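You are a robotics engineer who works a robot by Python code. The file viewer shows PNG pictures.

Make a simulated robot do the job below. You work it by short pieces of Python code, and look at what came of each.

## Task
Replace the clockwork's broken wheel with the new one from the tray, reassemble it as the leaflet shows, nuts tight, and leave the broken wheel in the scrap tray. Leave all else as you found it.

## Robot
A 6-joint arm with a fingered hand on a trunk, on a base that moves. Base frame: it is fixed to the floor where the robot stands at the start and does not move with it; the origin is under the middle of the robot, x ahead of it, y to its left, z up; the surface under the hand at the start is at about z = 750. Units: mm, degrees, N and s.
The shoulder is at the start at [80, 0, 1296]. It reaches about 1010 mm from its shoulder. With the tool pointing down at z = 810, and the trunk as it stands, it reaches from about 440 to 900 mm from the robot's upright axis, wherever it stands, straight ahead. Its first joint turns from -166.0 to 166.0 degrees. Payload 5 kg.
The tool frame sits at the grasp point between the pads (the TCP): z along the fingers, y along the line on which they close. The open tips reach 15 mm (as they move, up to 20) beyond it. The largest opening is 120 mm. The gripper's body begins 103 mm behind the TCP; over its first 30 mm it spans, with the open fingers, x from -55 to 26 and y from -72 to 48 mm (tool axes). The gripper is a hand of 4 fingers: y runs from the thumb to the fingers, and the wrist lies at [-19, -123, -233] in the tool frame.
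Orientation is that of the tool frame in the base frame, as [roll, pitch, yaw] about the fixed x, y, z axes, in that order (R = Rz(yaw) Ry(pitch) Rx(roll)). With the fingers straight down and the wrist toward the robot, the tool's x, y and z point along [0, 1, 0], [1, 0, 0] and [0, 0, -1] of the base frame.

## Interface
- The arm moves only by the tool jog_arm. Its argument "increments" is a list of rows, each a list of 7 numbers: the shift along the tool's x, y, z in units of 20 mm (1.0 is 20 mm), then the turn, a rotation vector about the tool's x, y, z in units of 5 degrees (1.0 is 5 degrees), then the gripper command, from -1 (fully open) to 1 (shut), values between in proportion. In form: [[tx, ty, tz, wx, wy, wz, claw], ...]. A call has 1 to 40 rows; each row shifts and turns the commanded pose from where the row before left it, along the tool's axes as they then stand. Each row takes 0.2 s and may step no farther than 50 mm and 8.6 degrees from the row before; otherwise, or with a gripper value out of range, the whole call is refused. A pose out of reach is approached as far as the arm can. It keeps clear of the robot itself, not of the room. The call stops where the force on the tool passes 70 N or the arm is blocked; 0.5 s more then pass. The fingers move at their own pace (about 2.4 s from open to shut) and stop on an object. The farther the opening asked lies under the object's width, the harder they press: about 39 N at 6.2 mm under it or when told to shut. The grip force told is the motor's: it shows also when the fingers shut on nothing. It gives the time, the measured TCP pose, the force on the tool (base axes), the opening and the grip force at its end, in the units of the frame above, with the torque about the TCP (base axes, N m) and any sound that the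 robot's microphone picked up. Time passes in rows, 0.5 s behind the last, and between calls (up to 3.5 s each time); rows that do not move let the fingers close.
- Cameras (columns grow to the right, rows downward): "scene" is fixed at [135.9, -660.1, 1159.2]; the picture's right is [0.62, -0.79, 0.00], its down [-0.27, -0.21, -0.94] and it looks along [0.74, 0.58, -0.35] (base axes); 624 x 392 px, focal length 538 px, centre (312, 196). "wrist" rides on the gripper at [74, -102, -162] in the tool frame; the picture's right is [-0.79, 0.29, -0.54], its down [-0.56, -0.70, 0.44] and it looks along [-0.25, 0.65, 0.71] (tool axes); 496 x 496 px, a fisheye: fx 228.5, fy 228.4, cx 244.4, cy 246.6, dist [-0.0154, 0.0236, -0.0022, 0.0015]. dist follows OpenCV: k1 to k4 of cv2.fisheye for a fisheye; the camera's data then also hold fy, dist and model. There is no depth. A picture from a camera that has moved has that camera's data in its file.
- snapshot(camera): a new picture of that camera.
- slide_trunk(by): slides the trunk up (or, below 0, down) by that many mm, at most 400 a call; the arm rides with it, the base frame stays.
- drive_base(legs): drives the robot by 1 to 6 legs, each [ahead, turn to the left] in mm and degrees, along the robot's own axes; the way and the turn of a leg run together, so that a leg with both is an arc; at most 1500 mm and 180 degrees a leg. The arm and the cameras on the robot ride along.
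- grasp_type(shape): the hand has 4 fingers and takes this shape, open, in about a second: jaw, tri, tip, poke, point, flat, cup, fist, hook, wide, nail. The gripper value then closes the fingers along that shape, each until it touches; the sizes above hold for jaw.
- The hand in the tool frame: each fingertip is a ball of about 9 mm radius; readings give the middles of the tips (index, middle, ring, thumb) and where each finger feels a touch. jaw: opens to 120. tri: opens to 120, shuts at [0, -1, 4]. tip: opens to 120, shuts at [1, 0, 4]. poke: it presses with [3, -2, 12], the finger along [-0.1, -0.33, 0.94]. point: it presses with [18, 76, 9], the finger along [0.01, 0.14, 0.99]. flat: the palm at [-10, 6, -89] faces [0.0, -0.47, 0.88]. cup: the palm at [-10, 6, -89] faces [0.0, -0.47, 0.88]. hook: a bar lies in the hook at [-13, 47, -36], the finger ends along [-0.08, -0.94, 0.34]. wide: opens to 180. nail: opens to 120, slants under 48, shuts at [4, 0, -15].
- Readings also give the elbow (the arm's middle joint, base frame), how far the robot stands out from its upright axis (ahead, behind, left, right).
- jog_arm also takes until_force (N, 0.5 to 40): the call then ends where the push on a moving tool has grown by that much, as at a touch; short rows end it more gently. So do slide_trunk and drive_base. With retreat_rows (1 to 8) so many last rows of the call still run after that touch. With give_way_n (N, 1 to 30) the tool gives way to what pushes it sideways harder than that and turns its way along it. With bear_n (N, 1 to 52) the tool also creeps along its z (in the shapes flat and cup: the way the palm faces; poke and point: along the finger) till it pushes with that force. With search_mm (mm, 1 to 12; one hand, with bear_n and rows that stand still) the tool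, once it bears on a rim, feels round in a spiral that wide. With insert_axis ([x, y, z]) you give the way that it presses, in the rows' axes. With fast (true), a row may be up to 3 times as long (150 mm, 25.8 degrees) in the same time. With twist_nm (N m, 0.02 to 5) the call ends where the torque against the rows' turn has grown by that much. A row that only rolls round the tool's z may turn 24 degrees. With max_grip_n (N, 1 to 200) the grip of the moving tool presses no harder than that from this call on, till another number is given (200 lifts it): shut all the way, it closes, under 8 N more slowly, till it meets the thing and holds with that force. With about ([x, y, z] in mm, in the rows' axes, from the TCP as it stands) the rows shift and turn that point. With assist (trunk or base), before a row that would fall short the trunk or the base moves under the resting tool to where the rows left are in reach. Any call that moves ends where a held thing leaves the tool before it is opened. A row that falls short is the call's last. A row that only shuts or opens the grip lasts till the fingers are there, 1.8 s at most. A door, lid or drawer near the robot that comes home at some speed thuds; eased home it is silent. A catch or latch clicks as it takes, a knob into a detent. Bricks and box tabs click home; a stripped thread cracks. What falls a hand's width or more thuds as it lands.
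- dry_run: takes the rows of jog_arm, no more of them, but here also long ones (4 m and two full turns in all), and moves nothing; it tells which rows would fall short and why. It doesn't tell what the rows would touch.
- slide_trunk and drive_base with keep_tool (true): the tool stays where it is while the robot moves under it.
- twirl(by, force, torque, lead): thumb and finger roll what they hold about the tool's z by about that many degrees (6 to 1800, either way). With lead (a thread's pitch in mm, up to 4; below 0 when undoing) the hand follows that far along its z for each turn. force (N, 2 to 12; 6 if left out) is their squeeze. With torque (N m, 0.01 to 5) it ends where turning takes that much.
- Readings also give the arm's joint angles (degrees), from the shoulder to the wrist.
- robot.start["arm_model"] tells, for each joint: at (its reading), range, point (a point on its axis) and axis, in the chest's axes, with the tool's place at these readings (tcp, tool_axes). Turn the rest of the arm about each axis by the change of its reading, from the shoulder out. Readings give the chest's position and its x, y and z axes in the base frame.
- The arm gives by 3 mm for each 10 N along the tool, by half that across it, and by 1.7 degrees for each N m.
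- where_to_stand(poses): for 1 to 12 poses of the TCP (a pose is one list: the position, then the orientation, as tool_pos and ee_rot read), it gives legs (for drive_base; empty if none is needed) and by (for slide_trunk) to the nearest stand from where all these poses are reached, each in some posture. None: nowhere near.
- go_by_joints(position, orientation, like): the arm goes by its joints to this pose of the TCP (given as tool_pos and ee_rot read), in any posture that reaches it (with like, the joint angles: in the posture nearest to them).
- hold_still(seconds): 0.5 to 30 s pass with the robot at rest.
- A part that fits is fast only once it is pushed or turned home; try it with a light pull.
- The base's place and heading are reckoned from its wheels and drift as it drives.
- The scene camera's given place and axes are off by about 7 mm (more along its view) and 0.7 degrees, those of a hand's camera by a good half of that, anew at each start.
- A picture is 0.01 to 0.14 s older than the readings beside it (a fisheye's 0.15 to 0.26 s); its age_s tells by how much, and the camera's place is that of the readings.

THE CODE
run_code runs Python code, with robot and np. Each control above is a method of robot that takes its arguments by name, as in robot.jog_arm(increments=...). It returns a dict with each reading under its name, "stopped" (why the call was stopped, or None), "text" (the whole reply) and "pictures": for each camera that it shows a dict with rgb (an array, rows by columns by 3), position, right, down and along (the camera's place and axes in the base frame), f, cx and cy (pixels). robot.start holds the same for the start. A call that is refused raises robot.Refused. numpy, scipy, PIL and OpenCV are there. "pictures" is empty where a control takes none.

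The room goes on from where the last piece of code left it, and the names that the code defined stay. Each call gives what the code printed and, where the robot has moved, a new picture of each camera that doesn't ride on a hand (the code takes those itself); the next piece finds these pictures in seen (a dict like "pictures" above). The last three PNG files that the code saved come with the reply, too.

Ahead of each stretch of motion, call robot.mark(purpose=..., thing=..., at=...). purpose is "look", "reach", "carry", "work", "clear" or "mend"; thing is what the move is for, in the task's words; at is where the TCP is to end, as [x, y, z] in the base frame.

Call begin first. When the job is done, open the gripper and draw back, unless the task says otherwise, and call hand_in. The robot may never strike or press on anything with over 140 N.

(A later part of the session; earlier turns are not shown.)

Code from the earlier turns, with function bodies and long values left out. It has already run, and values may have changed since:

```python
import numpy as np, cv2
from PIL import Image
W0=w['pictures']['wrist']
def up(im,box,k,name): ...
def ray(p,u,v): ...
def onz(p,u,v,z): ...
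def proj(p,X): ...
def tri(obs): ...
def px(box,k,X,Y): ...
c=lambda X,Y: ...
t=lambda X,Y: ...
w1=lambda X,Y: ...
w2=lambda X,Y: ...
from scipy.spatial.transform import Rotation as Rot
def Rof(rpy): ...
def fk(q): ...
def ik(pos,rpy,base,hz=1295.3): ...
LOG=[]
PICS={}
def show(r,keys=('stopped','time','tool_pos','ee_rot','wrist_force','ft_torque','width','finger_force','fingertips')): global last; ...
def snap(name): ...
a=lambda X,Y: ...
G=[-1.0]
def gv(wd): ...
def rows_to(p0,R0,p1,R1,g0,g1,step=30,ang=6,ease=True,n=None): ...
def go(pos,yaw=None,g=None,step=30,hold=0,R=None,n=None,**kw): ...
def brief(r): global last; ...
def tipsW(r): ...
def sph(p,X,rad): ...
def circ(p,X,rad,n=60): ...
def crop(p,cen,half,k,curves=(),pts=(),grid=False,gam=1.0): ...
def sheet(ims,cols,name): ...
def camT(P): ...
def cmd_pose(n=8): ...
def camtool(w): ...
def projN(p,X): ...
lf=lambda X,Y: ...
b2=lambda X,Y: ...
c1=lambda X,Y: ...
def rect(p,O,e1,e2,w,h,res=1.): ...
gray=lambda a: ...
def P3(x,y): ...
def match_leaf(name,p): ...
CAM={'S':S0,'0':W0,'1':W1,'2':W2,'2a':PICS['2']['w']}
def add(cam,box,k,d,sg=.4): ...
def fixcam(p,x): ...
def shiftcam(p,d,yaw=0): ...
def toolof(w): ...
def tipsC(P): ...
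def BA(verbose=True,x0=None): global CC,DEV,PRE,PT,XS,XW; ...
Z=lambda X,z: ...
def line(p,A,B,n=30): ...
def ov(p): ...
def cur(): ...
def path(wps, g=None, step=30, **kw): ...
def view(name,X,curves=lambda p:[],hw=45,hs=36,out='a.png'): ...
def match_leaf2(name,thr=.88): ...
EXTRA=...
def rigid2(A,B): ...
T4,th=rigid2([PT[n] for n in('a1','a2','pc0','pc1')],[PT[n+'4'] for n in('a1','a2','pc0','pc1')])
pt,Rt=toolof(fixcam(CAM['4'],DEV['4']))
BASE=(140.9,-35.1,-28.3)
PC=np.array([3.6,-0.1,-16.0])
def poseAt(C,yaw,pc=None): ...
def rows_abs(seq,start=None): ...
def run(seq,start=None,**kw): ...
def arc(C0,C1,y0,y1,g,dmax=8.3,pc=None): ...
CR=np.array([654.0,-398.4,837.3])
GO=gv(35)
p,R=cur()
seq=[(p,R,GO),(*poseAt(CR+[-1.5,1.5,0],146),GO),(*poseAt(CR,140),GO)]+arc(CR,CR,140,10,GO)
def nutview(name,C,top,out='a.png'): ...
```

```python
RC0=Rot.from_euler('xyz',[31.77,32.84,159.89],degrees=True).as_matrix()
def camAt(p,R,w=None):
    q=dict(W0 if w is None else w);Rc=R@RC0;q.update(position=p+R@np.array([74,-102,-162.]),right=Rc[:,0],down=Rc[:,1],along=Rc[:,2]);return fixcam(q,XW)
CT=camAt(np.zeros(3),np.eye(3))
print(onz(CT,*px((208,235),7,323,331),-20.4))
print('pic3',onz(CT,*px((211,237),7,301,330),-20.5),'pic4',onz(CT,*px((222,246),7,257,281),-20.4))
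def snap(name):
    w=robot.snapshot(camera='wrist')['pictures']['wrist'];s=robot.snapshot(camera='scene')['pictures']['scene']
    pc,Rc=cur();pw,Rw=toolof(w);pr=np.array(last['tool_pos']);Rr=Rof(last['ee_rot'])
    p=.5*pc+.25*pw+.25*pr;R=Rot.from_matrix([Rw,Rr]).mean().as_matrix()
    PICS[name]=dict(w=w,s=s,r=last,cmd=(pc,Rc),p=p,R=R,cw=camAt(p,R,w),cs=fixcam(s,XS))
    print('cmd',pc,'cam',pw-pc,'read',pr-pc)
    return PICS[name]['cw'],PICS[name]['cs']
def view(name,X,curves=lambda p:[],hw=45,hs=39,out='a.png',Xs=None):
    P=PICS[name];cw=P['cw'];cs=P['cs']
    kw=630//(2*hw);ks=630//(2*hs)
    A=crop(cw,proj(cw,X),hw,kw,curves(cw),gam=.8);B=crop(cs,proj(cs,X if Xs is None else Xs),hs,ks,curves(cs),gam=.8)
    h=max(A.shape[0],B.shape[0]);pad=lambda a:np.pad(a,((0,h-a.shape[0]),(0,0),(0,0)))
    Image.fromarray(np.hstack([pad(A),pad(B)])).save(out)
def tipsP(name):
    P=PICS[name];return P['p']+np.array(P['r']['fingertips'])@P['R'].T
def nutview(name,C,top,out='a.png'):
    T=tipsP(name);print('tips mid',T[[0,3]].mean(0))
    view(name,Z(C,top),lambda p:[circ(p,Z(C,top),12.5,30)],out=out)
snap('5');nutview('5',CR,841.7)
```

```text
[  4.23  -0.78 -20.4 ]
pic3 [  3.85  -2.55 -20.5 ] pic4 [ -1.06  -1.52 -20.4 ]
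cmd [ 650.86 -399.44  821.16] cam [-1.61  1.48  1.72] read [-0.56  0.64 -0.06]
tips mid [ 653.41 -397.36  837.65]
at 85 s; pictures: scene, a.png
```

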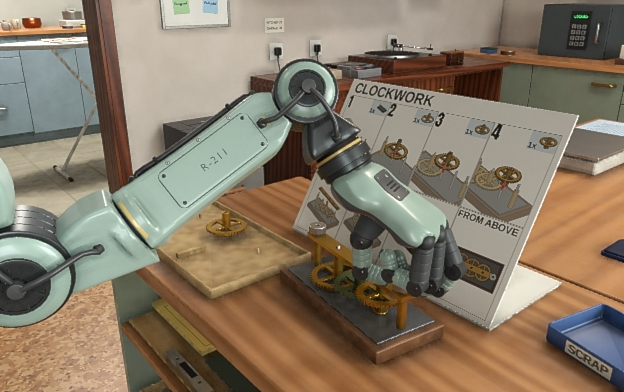

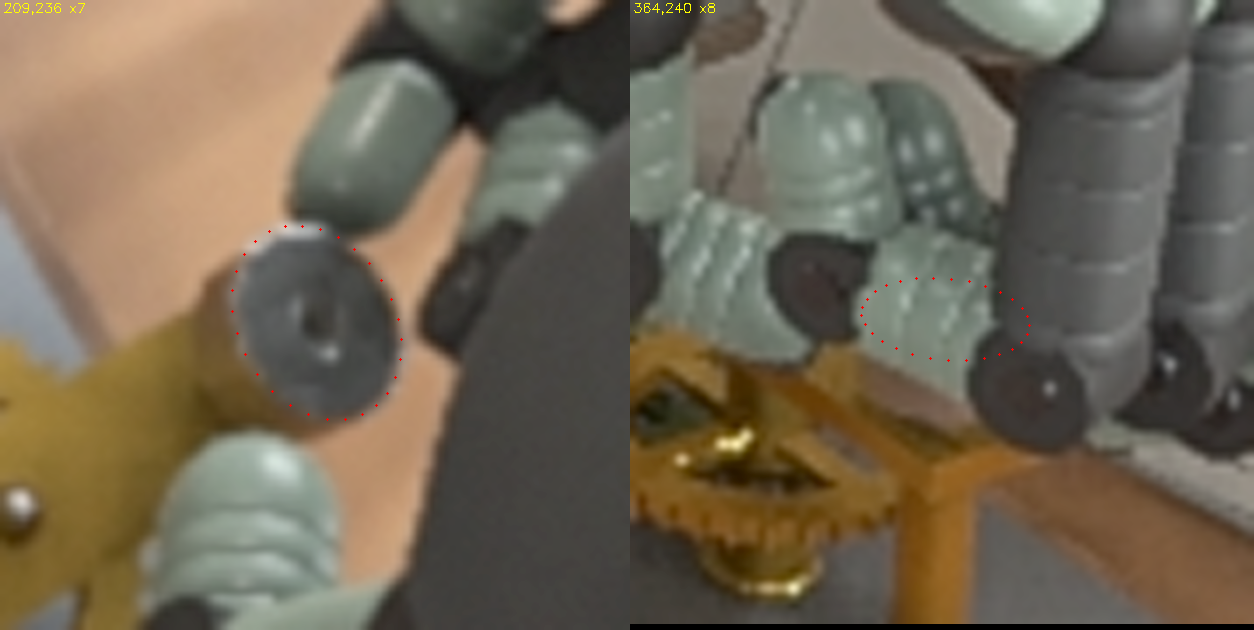

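```python
CMD=[poseAt(CR,10)]
def cur():
    p,R,e=cmd_pose()
    if CMD[0] is not None:
        d=np.linalg.norm(p-CMD[0][0]);a=np.degrees(np.linalg.norm(Rot.from_matrix(R.T@CMD[0][1]).as_rotvec()))
        if d<1.0 and a<.35: return CMD[0]
        print('resync',(p-CMD[0][0]),round(a,2))
    CMD[0]=(p,R);return p,R
def run(seq,**kw):
    rows=rows_abs(seq);G[0]=rows[-1][6]
    r=robot.jog_arm(increments=rows,**kw);brief(r)
    CMD[0]=None if (r['stopped'] or 'bear_n' in kw or 'give_way_n' in kw) else (seq[-1][0],seq[-1][1])
    return r
C1=CR+[0,0,.6]
seq=[(*poseAt(CR,10),1)]+arc(CR,C1,10,130,1)+[(*poseAt(C1,130),1)]*2
run(seq,max_grip_n=6)
snap('6');nutview('6',CR,842.3)
```

```text
time: 89.2 | tool_pos: [656.7, -401.8, 821.4] | ee_rot: [179.6, 0.1, 130.2] | wrist_force: [0.0, 2.0, -0.3] | mean force: [-0.73, 2.46, 0.16] | ft_torque: [-0.01, -0.01, -0.03] | width: 19.4 | finger_force: 6.0 | fingertips: [[5.4, 17.9, -14.9], [-10.2, -2.6, -70.2], [-33.0, -5.4, -78.6], [3.8, -20.5, -16.8]] | touch: [[4.2, 10.4, -14.7], -, -, [3.7, -13.8, -17.4]] | joints allow a turn about the tool's z of: [160.0, -20.0]
resync [-0.16 -0.73 -0.73] 0.11
cmd [ 656.23 -401.82  821.17] cam [1.22 1.46 0.26] read [0.47 0.02 0.23]
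tips mid [ 652.6  -398.82  837.13]
at 89 s; pictures: scene, a.png
```

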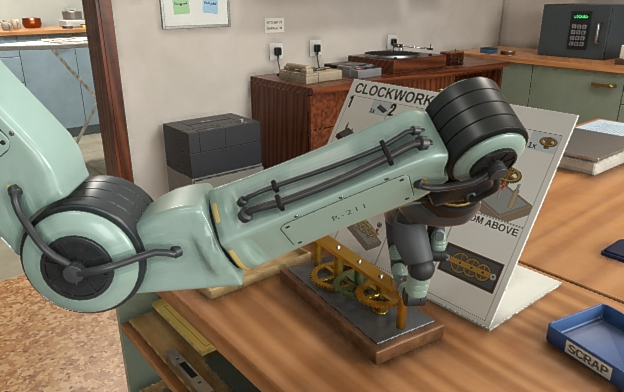

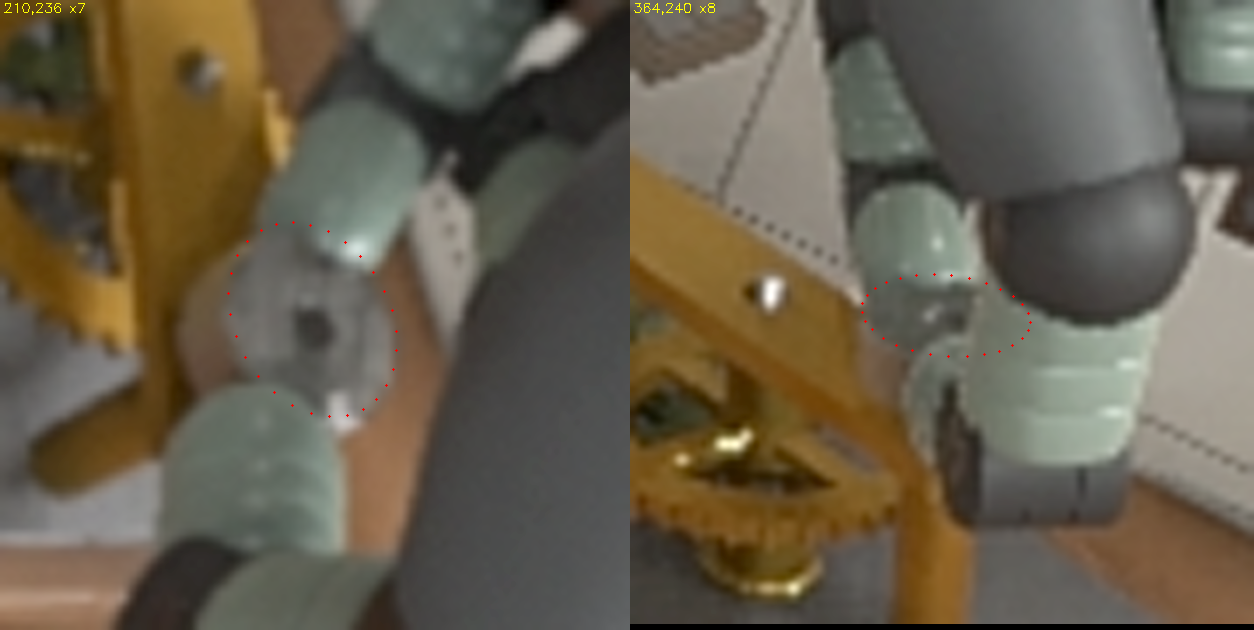

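```python
print(onz(CT,*px((210,236),7,312,328),-20.6))
PC=np.array([4.0,-1.2,-16.0])
def back(C0,C1,ya,yb): return [(*poseAt(C0,ya),GO)]+arc(C0,C1,ya,yb,GO)
def stroke(Cend_prev,C,ya,yb,rise,grip=6,**kw):
    seq=back(Cend_prev,C,yb,ya)+[(*poseAt(C,ya),1)]+arc(C,C+[0,0,rise],ya,yb,1)+[(*poseAt(C+[0,0,rise],yb),1)]*3
    return run(seq,max_grip_n=grip,**kw)
def pinchC():
    p,R=cur();return p+R@PC
Cp=pinchC();print(Cp)
CR=np.array([653.8,-398.4,838.0])
stroke(Cp,CR,10,130,1.8)
snap('7');nutview('7',CR,843)
```

```text
[  3.78  -1.18 -20.6 ]
[ 652.74 -399.56  837.17]
time: 97.9 | tool_pos: [656.2, -400.7, 824.1] | ee_rot: [179.9, 0.2, 130.0] | wrist_force: [-0.7, 0.1, -0.2] | mean force: [-0.19, -0.13, -1.17] | ft_torque: [0.0, -0.01, -0.04] | width: 19.9 | finger_force: 2.8 | fingertips: [[4.0, 18.4, -13.8], [-10.9, -3.7, -64.6], [-33.2, -5.8, -72.8], [3.2, -21.3, -15.9]] | touch: [[5.7, 12.4, -13.2], -, -, [2.8, -12.8, -16.2]] | joints allow a turn about the tool's z of: [160.0, -10.0]
cmd [ 657.29 -400.69  823.8 ] cam [-0.67  0.82 -0.79] read [-1.09 -0.01  0.3 ]
tips mid [ 653.38 -398.65  838.52]
at 98 s; pictures: scene, a.png
```

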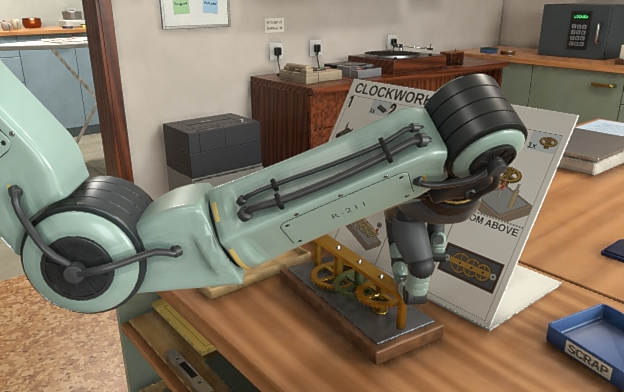

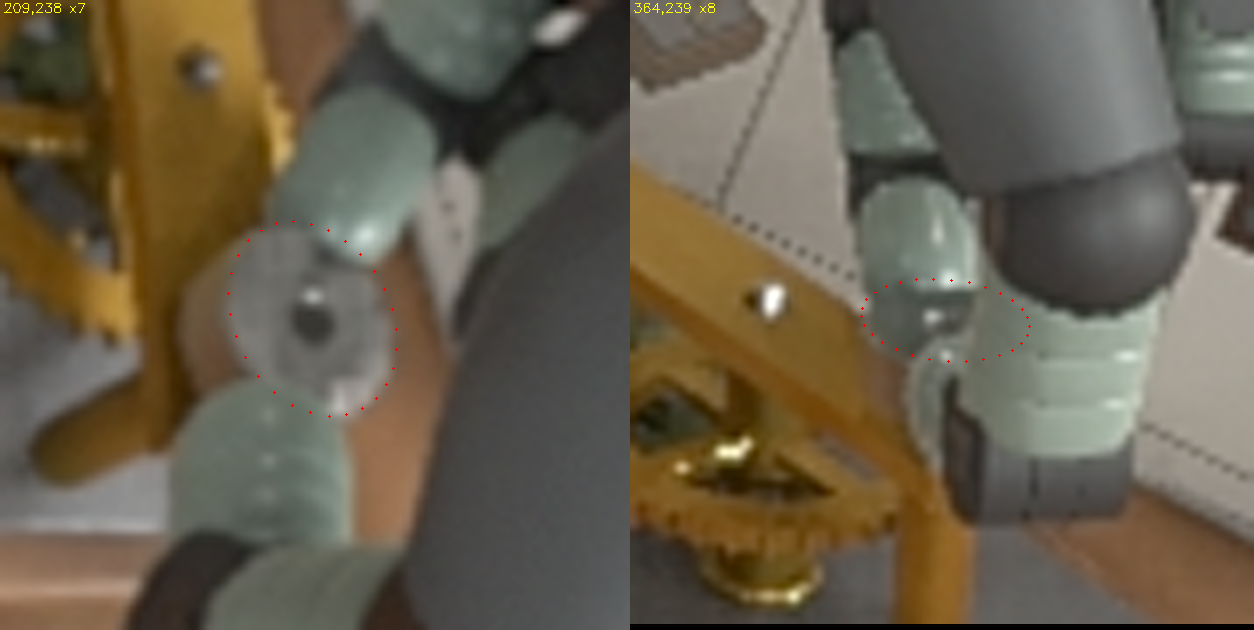

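```python
k=8
for i in range(3):
    Cp=pinchC();CR=CR+[0,0,.7]
    r=stroke(Cp,CR,10,130,2.0,grip=8)
    snap(str(k));k+=1
    if r['stopped'] or r['mean force'][2]>-.75: break
nutview(str(k-1),CR,CR[2]+5)
ims=[crop(PICS[str(j)]['cs'],(400,280),20,8) for j in range(6,k)]
sheet(ims,len(ims),'b.png')
```

```text
time: 107.7 | tool_pos: [656.3, -400.2, 824.0] | ee_rot: [180.0, 0.0, 129.8] | wrist_force: [-0.2, 0.1, -0.7] | mean force: [-0.5, -0.37, -1.78] | ft_torque: [-0.03, -0.03, -0.01] | width: 18.4 | finger_force: 7.4 | fingertips: [[3.6, 17.0, -14.5], [-10.3, -2.4, -68.2], [-33.0, -5.8, -77.0], [3.7, -21.3, -16.5]] | touch: [[3.6, 10.6, -15.3], -, -, [5.1, -13.2, -17.4]] | joints allow a turn about the tool's z of: [160.0, -10.0]
resync [-1.09  1.15  0.25] 0.15
cmd [ 656.2  -399.54  824.95] cam [ 0.51  0.12 -1.9 ] read [ 0.1  -0.66 -0.95]
time: 116.4 | tool_pos: [656.7, -400.6, 824.4] | ee_rot: [179.6, -0.1, 130.3] | wrist_force: [-0.9, -4.5, -2.6] | mean force: [-0.43, -4.02, -2.24] | ft_torque: [0.05, -0.03, -0.02] | width: 19.1 | finger_force: 8.0 | fingertips: [[3.6, 17.3, -14.0], [-10.3, -2.4, -68.2], [-32.5, -5.3, -77.9], [3.6, -20.9, -16.9]] | touch: [[4.5, 12.1, -15.3], -, -, [1.8, -13.2, -17.8]] | joints allow a turn about the tool's z of: [160.0, -10.0]
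cmd [ 657.29 -400.69  825.4 ] cam [-0.91  1.11 -0.72] read [-0.59  0.09 -1.  ]
time: 126.0 | tool_pos: [655.7, -400.2, 823.8] | ee_rot: [179.9, -0.2, 129.8] | wrist_force: [1.1, -0.8, -0.8] | mean force: [1.38, -1.88, -0.83] | ft_torque: [0.04, 0.01, 0.02] | width: 19.0 | finger_force: 8.1 | fingertips: [[3.6, 17.3, -14.0], [-10.8, -2.3, -68.7], [-32.5, -5.3, -77.9], [3.6, -20.9, -16.9]] | touch: [[2.5, 10.6, -14.5], -, -, [2.8, -13.4, -17.1]] | joints allow a turn about the tool's z of: [160.0, -10.0]
resync [-0.67  0.98 -1.17] 0.09
cmd [ 656.62 -399.72  824.93] cam [-0.27 -1.05 -0.92] read [-0.92 -0.48 -1.13]
tips mid [ 652.65 -398.55  839.88]
at 126 s; pictures: scene, a.png, b.png
```

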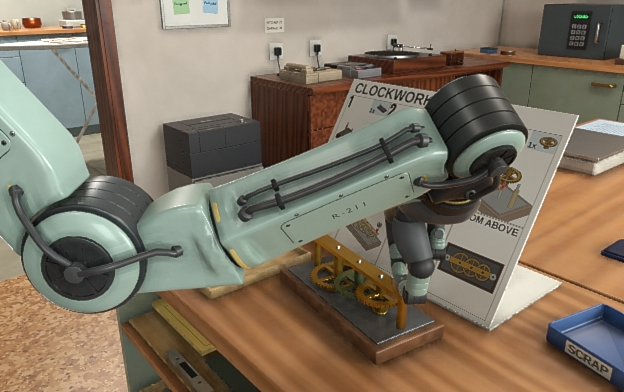

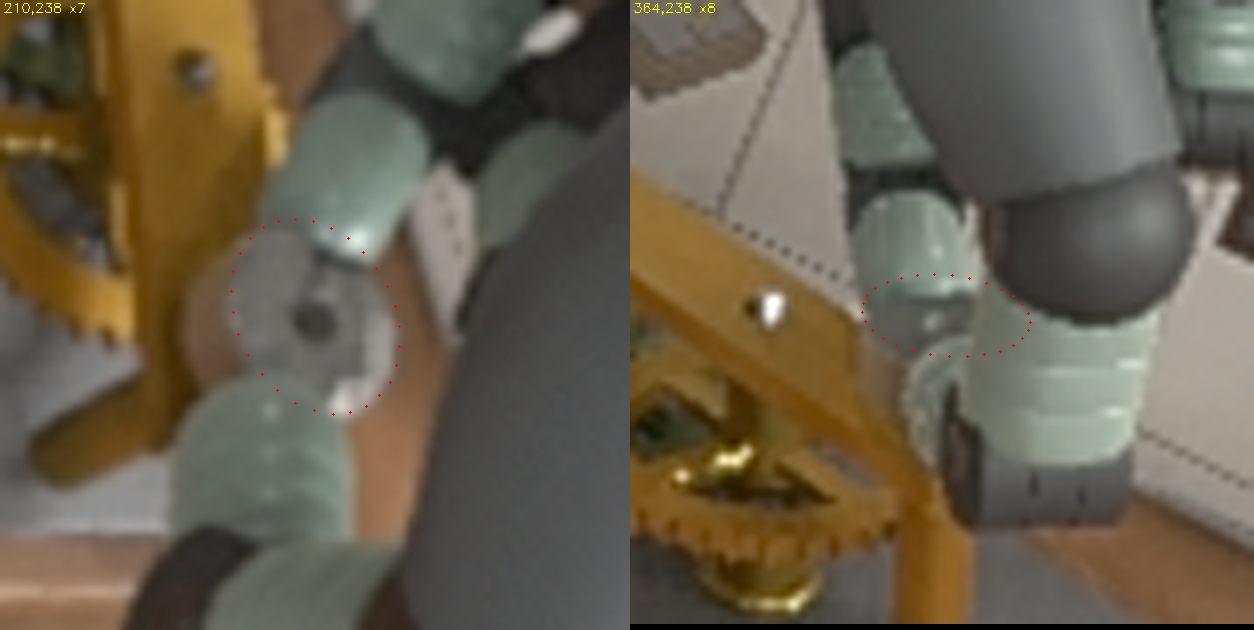

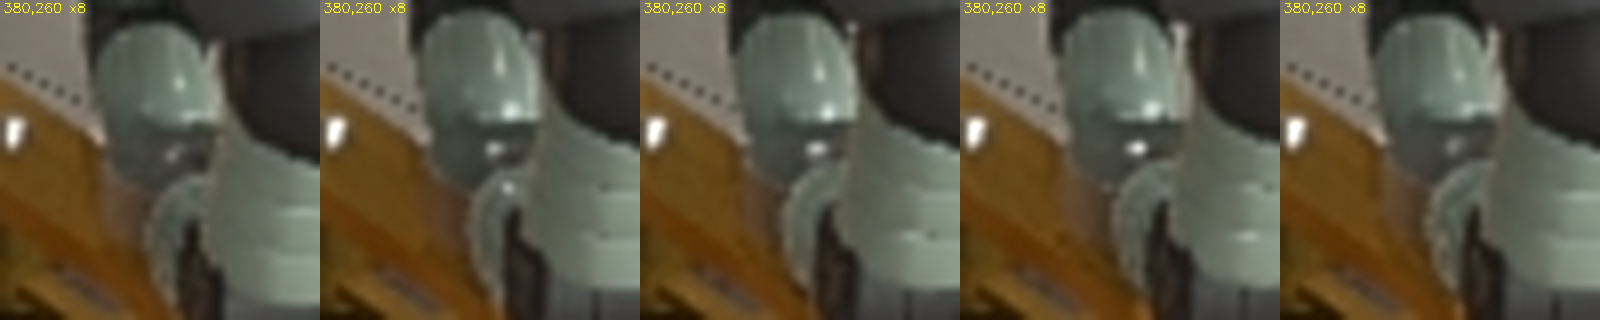

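```python
ims=[crop(PICS[str(j)]['cw'],(243,278),36,7,gam=.7) for j in (6,7,8,9,10)]+[crop(PICS['4']['w'],(248,283),36,7,gam=.7)]
sheet(ims,3,'a.png')
ims=[crop(PICS[str(j)]['s'],(398,284),18,14,gam=.7) for j in (4,6,7,8,9,10)]
sheet(ims,3,'b.png')
```

```text
at 126 s; pictures: a.png, b.png
```

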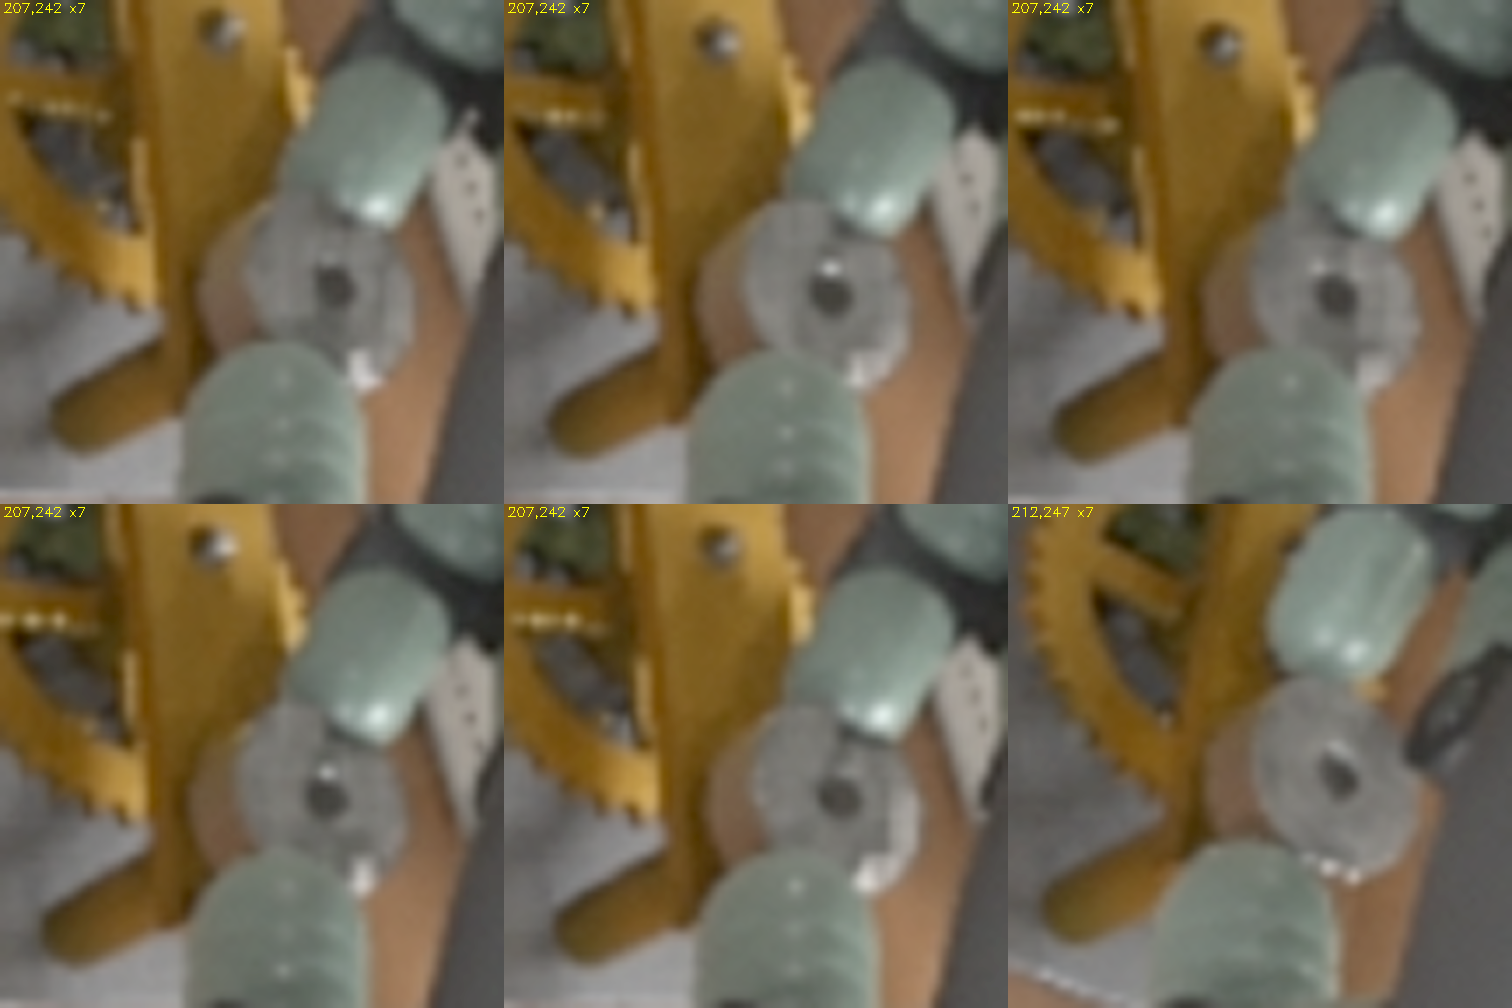

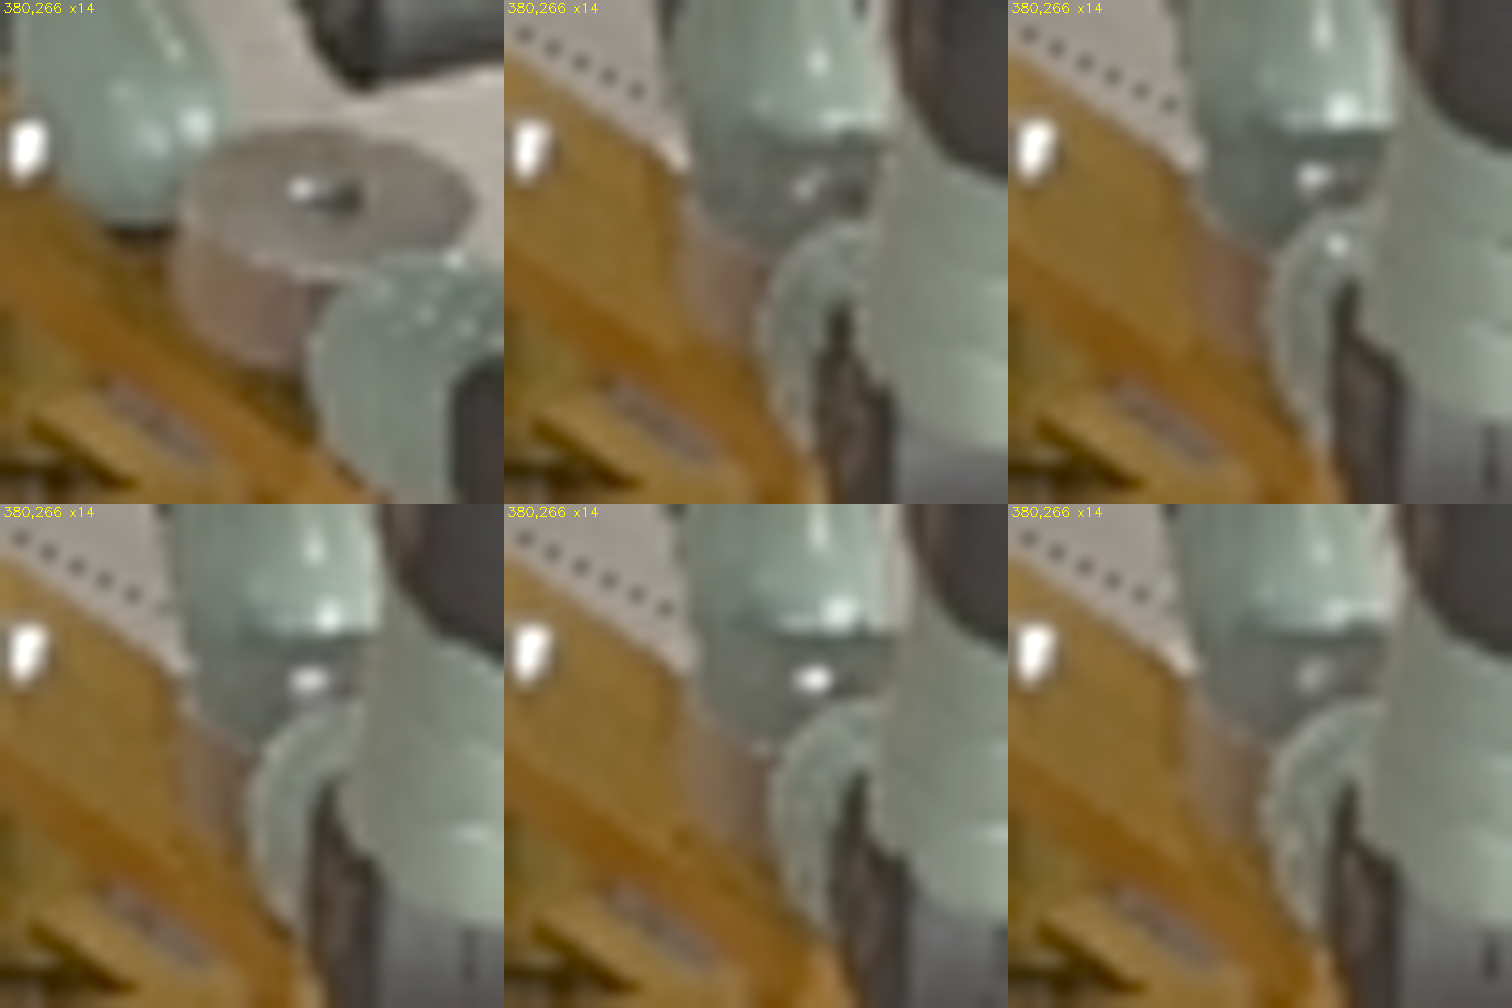

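```python
def cur():
    p,R,e=cmd_pose();return p,R
def brief(r,full=False):
    global last
    last=r;LOG.append(r)
    skip=('joint angles','elbow','trunk travel','robot x','stands out','chest','shape','joints allow')+(() if full else ('fingertips',))
    print(' | '.join(l for l in r['text'].split('\n') if not l.startswith(skip)))
def stroke(C,ya,yb,rise,grip=8,**kw):
    p,R=cur();Cp=p+R@PC;y0=Rot.from_matrix(R).as_euler('xyz',degrees=True)[2]
    seq=[(p,R,GO)]+arc(Cp,C,y0,ya,GO)+[(*poseAt(C,ya),1)]+arc(C,C+[0,0,rise],ya,yb,1)+[(*poseAt(C+[0,0,rise],yb),1)]*2
    return run(seq,max_grip_n=grip,**kw)
CR=np.array([653.6,-398.6,838.3])
for i in range(3):
    CR=CR+[0,0,.39]
    r=stroke(CR,-5,135,1.8)
    snap(str(k));k+=1
    if r['stopped'] or r['mean force'][2]>-.6: break
nutview(str(k-1),CR,CR[2]+5)
ims=[crop(PICS[str(j)]['s'],(398,284),18,10,gam=.7) for j in range(10,k)]
sheet(ims,len(ims),'b.png')
```

```text
time: 136.2 | tool_pos: [657.6, -401.3, 824.5] | ee_rot: [-180.0, 0.2, 135.3] | wrist_force: [-0.2, 0.3, -0.7] | mean force: [0.0, 1.15, -0.46] | ft_torque: [-0.02, 0.0, -0.07] | width: 17.8 | finger_force: 8.0 | touch: [[3.5, 11.1, -13.2], -, -, [2.7, -13.2, -16.6]]
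cmd [ 657.1  -400.68  824.49] cam [ 0.8   0.83 -0.03] read [ 0.5  -0.62  0.01]
tips mid [ 653.57 -400.62  839.67]
at 136 s; pictures: scene, a.png, b.png
```

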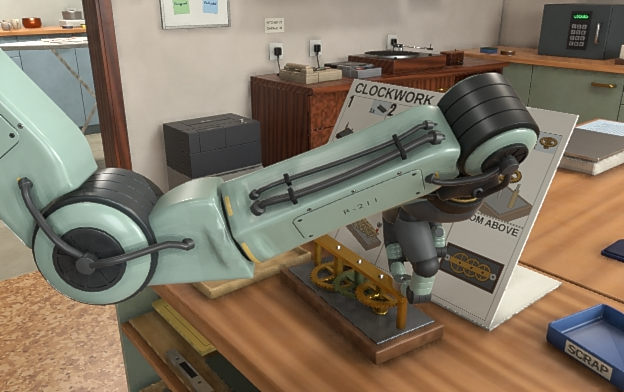

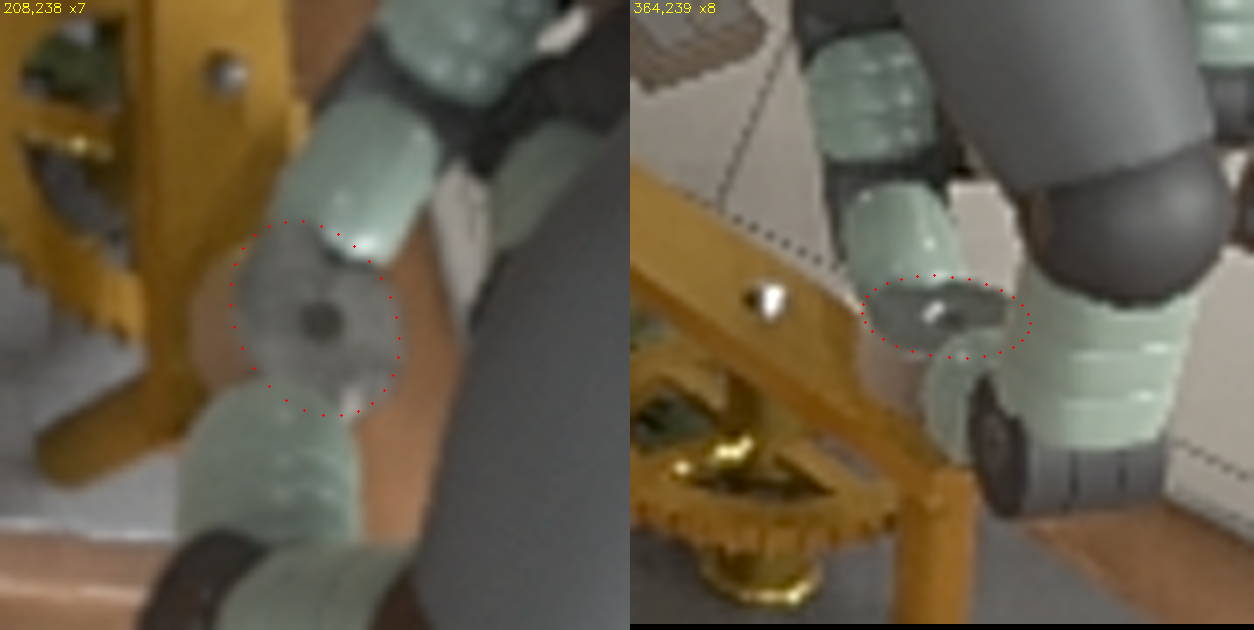

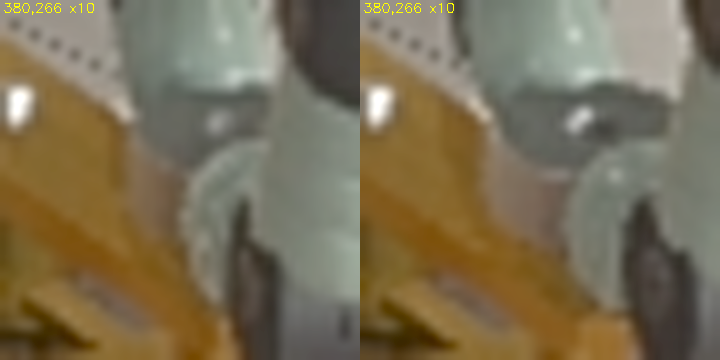

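```python
p,R=cur()
r=run([(p+[0,0,d],R,1) for d in (1,2,3,3,3)],until_force=2.5)
snap(str(k));k+=1
nutview(str(k-1),CR,CR[2]+7)
```

```text
time: 137.3 | tool_pos: [657.9, -401.4, 824.4] | ee_rot: [-180.0, 0.1, 135.1] | wrist_force: [-0.4, 1.7, 0.3] | ft_torque: [-0.09, 0.01, 0.03] | width: 17.5 | finger_force: 7.9 | touch: [[4.4, 11.3, -14.0], -, -, [3.4, -12.8, -16.0]] | stopped in row 3: the force on the tool changed by as much as was asked; the commanded pose now lies on the row's line, as far along as the tool got
cmd [ 657.34 -400.65  824.32] cam [0.87 0.74 0.1 ] read [ 0.56 -0.75  0.08]
tips mid [ 653.86 -400.64  839.56]
at 137 s; pictures: scene, a.png
```

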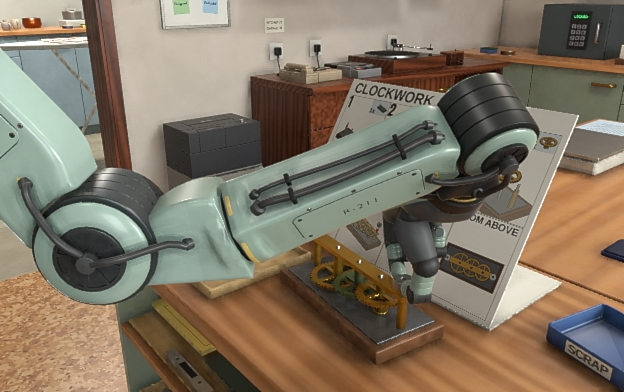

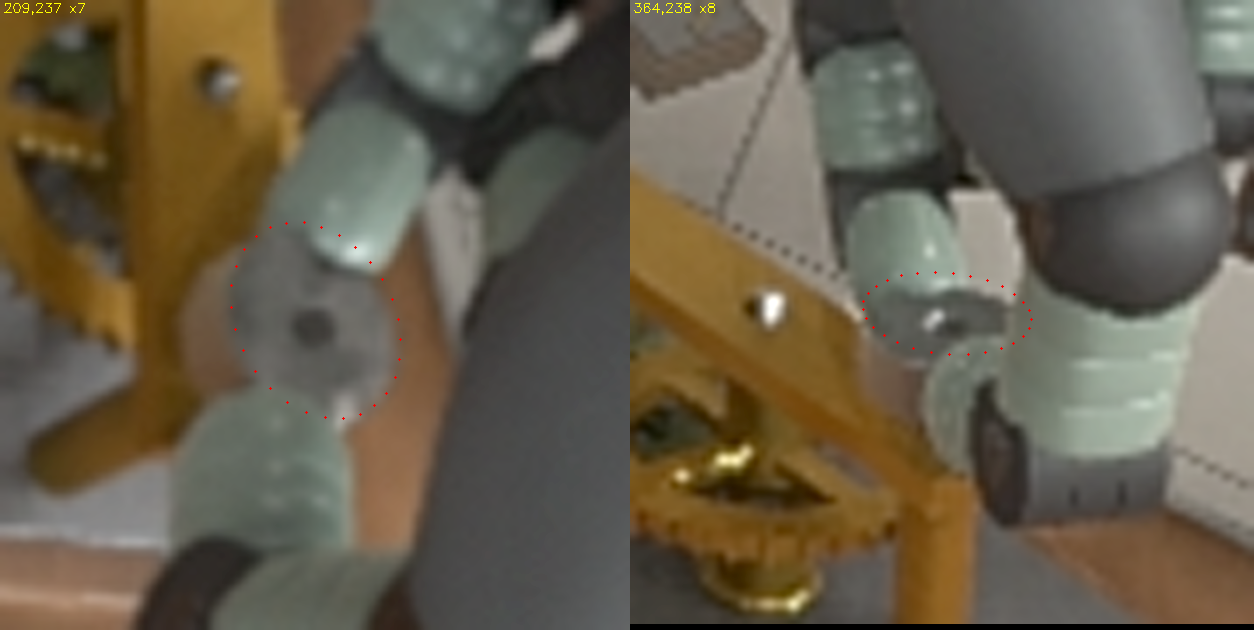

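```python
def stroke(C,ya,yb,rise,pull=1.4,grip=8,**kw):
    p,R=cur();Cp=p+R@PC;y0=Rot.from_matrix(R).as_euler('xyz',degrees=True)[2]
    a=arc(C,C+[0,0,rise],ya,yb,1);a[-1]=(a[-1][0]+[0,0,pull],a[-1][1],1)
    seq=[(p,R,GO)]+arc(Cp,C,y0,ya,GO)+[(*poseAt(C,ya),1)]+a+[a[-1]]*2
    return run(seq,max_grip_n=grip,**kw)
k0=k
for i in range(4):
    CR=CR+[0,0,.35]
    r=stroke(CR,-5,135,.4)
    snap(str(k));k+=1
    if r['stopped'] or r['mean force'][2]>-.9: break
nutview(str(k-1),CR,CR[2]+4.5)
ims=[crop(PICS[str(j)]['s'],(398,284),18,8,gam=.7) for j in range(k0-1,k)]
sheet(ims,len(ims),'b.png')
```

```text
time: 147.5 | tool_pos: [656.5, -401.7, 823.9] | ee_rot: [-179.7, 0.1, 135.4] | wrist_force: [0.7, 1.0, -1.7] | mean force: [0.98, 1.12, -0.98] | ft_torque: [-0.02, 0.0, -0.02] | width: 18.6 | finger_force: 7.9 | touch: [[4.3, 10.9, -15.0], -, -, [4.1, -12.8, -16.5]]
cmd [ 657.16 -401.08  824.24] cam [ 0.32  0.62 -0.5 ] read [-0.66 -0.62 -0.34]
time: 157.7 | tool_pos: [656.4, -401.2, 823.8] | ee_rot: [179.8, 0.0, 134.9] | wrist_force: [0.5, 0.5, 0.3] | mean force: [0.78, 0.66, 1.12] | ft_torque: [0.02, 0.0, -0.01] | width: 18.2 | finger_force: 7.8 | touch: [[4.0, 10.9, -15.1], -, -, [3.9, -13.0, -17.3]]
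cmd [ 657.36 -400.68  824.23] cam [ 1.28 -1.25 -0.6 ] read [-0.96 -0.52 -0.43]
tips mid [ 653.72 -400.29  839.81]
at 158 s; pictures: scene, a.png, b.png
```

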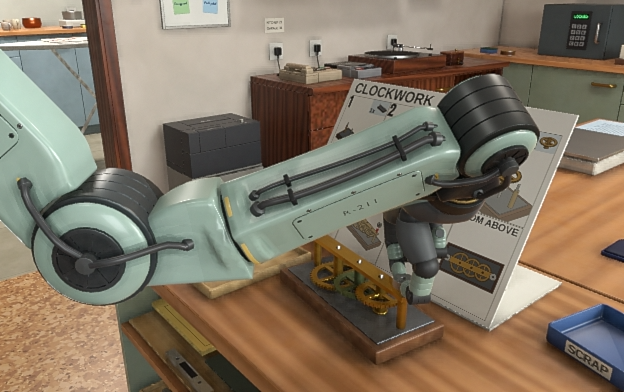

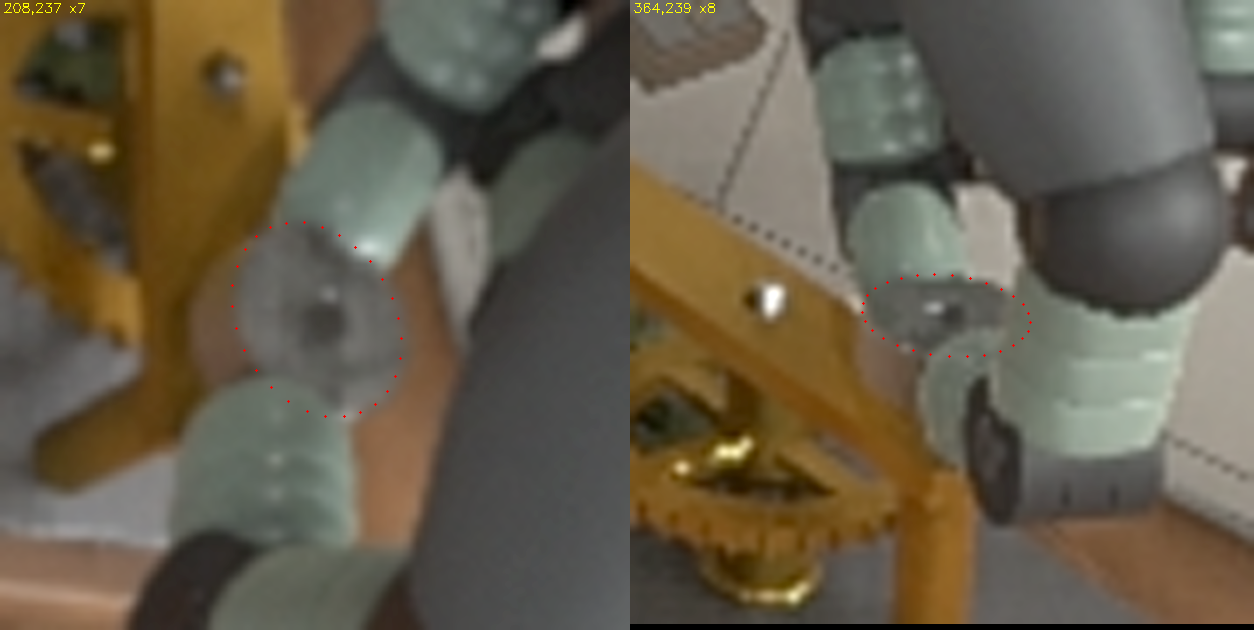

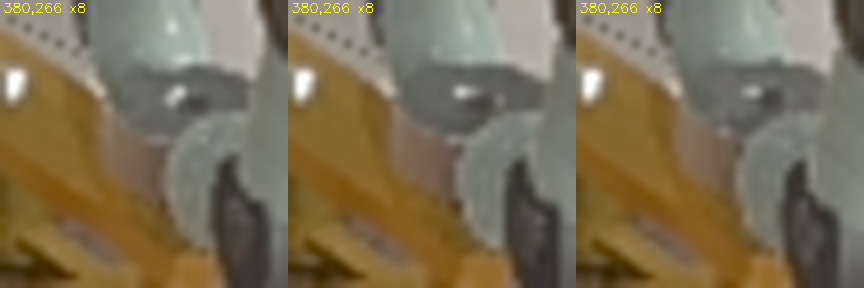

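```python
def pulltest(f=2.5):
    p,R=cur()
    r=run([(p+[0,0,d],R,1) for d in (1.5,3,4.5,6)],until_force=f)
    return r['stopped'] is None
k0=k
free=pulltest()
for i in range(3):
    if free: break
    CR=CR+[0,0,.39]
    r=stroke(CR,-5,135,.4,pull=0)
    if r['stopped']: break
    free=pulltest()
    snap(str(k));k+=1
print(free)
snap(str(k));k+=1
nutview(str(k-1),CR,CR[2]+4.5)
ims=[crop(PICS[str(j)]['s'],(398,284),18,8,gam=.7) for j in range(k0-1,k)]
sheet(ims,len(ims),'b.png')
```

```text
time: 158.6 | tool_pos: [658.6, -402.7, 824.2] | ee_rot: [179.8, 0.1, 134.8] | wrist_force: [-0.9, 0.3, 0.3] | ft_torque: [0.05, -0.01, -0.04] | width: 18.0 | finger_force: 8.2 | touch: [[4.5, 10.8, -15.1], -, -, [4.7, -13.1, -17.3]] | stopped in row 2: the force on the tool changed by as much as was asked; the commanded pose now lies on the row's line, as far along as the tool got
time: 168.6 | tool_pos: [657.2, -401.1, 824.7] | ee_rot: [-179.8, 0.1, 135.3] | wrist_force: [-0.8, 1.5, -1.2] | mean force: [-1.06, 1.05, -0.92] | ft_torque: [0.0, -0.04, -0.03] | width: 17.9 | finger_force: 8.2 | touch: [[4.3, 10.8, -13.2], -, -, [3.2, -12.9, -16.9]]
time: 169.7 | tool_pos: [657.5, -401.0, 824.7] | ee_rot: [-179.7, 0.1, 135.3] | wrist_force: [-3.5, -1.3, -0.7] | ft_torque: [0.03, -0.06, 0.04] | width: 17.8 | finger_force: 8.5 | touch: [[4.0, 10.6, -14.7], -, -, [4.2, -12.1, -15.5]] | stopped in row 3: the force on the tool changed by as much as was asked; the commanded pose now lies on the row's line, as far along as the tool got
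cmd [ 658.08 -401.28  825.34] cam [-0.14  0.75 -0.36] read [-0.58  0.28 -0.64]
time: 179.9 | tool_pos: [657.7, -401.2, 824.0] | ee_rot: [-180.0, -0.1, 135.2] | wrist_force: [-1.9, -1.2, 0.8] | mean force: [-1.59, 0.49, 0.38] | ft_torque: [0.0, 0.01, -0.05] | width: 18.2 | finger_force: 8.3 | touch: [[3.6, 10.4, -14.3], -, -, [3.8, -13.6, -17.3]]
time: 181.2 | tool_pos: [658.4, -400.6, 829.0] | ee_rot: [-179.9, -0.1, 135.1] | wrist_force: [-0.3, 0.9, -0.5] | ft_torque: [0.0, -0.01, -0.02] | width: 18.2 | finger_force: 8.1 | touch: [[4.1, 11.2, -15.1], -, -, [4.0, -12.9, -16.9]]
cmd [ 658.04 -400.92  830.06] cam [ 0.   -0.03  0.79] read [ 0.36  0.32 -1.06]
True
cmd [ 658.04 -400.92  830.06] cam [ 0.   -0.03  0.79] read [ 0.36  0.32 -1.06]
tips mid [ 653.97 -399.7   846.41]
at 181 s; pictures: scene, a.png, b.png
```

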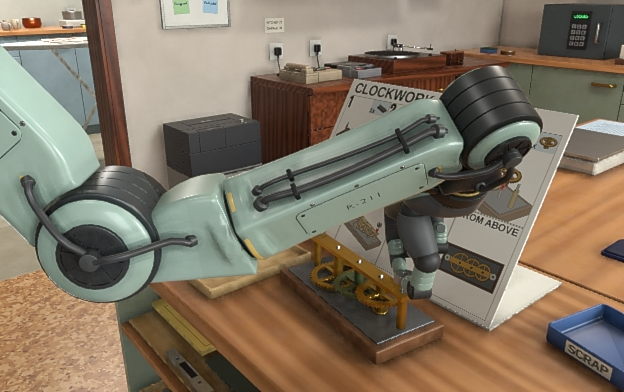

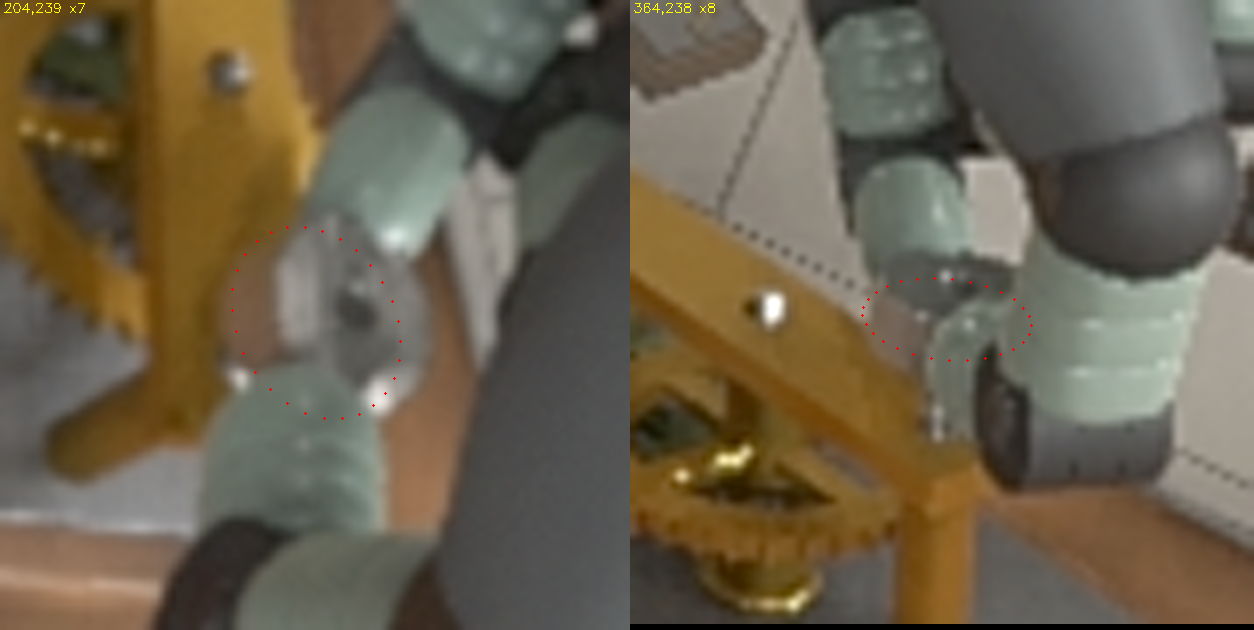

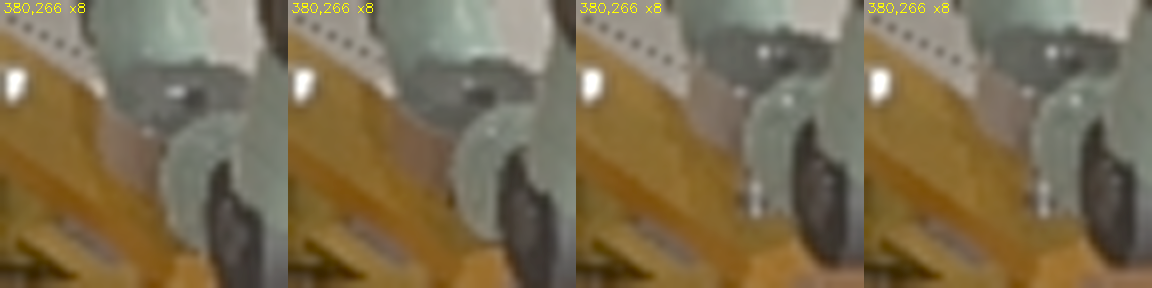

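```python
TO=PT['tc4'].copy();tv=PT['tc1']-PT['tc4']+PT['tc2']-PT['tc3'];tv[2]=0;tv/=np.linalg.norm(tv);tu=np.array([tv[1],-tv[0],0]);TY=np.degrees(np.arctan2(tv[1],tv[0]));print(TY)
tray=lambda a,b,z:Z(TO+a*tu+b*tv,z)
from scipy.interpolate import PchipInterpolator
def flow(wps,g=None,v=30,w=8.0,pc=np.zeros(3)):
    # smooth path through waypoints (pos of point pc, yaw); returns absolute poses
    p,R=cur();y0=Rot.from_matrix(R).as_euler('xyz',degrees=True)[2]
    P=np.array([np.r_[p+R@pc,y0]]+[np.r_[a,b] for a,b in wps])
    cost=lambda D:np.maximum(np.linalg.norm(D[:,:3],axis=1)/v,np.abs(D[:,3])/w)
    t=np.r_[0,np.cumsum(np.maximum(cost(np.diff(P,axis=0)),.3))];f=PchipInterpolator(t,P,axis=0)
    tt=np.linspace(0,t[-1],400);Q=f(tt);s=np.r_[0,np.cumsum(cost(np.diff(Q,axis=0)))]
    n=int(np.ceil(s[-1]));ww=np.r_[.4,.8,np.ones(max(n-2,0)),.8,.4] if n>=3 else np.ones(max(n,1)+1)
    si=np.cumsum(ww)/ww.sum()*s[-1];Q=f(np.interp(si,s,tt))
    g=G[0] if g is None else g
    return [(*poseAt(q[:3],q[3],pc),g) for q in Q]
N1=tray(95,32,755);N2=tray(90,108,755);print(N1,N2)
robot.mark(purpose='carry',thing='right nut to the tray',at=[float(v) for v in poseAt(Z(N1,765),TY)[0]])
Cp=pinchC()
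seq=flow([(Cp+[0,0,14],135),(Cp+[2,35,28],120),([668,-215,868],88),(Z(N1,825)+[-1,-10,0],TY),(Z(N1,782),TY)],pc=PC,v=28)
print(len(seq));run(seq)
snap('n1');
view('n1',Z(N1,775),lambda p:[circ(p,Z(N1,755),12.5,30)],hw=63,hs=52)
up(PICS['n1']['w']['rgb'],(0,0,496,496),2,'b.png')
```

```text
77.7664764307574
[ 679.03 -120.97  755.  ] [690.25 -45.63 755.  ]
15
time: 184.7 | tool_pos: [679.1, -125.3, 765.1] | ee_rot: [179.9, -0.1, 77.8] | wrist_force: [-0.3, -0.1, 0.2] | ft_torque: [0.01, -0.01, 0.0] | width: 18.1 | finger_force: 8.2 | touch: [[3.8, 11.4, -14.6], -, -, [2.9, -12.4, -16.4]]
cmd [ 679.58 -125.42  765.86] cam [-0.42  1.67 -0.43] read [-0.48  0.12 -0.76]
at 185 s; pictures: scene, a.png, b.png
```

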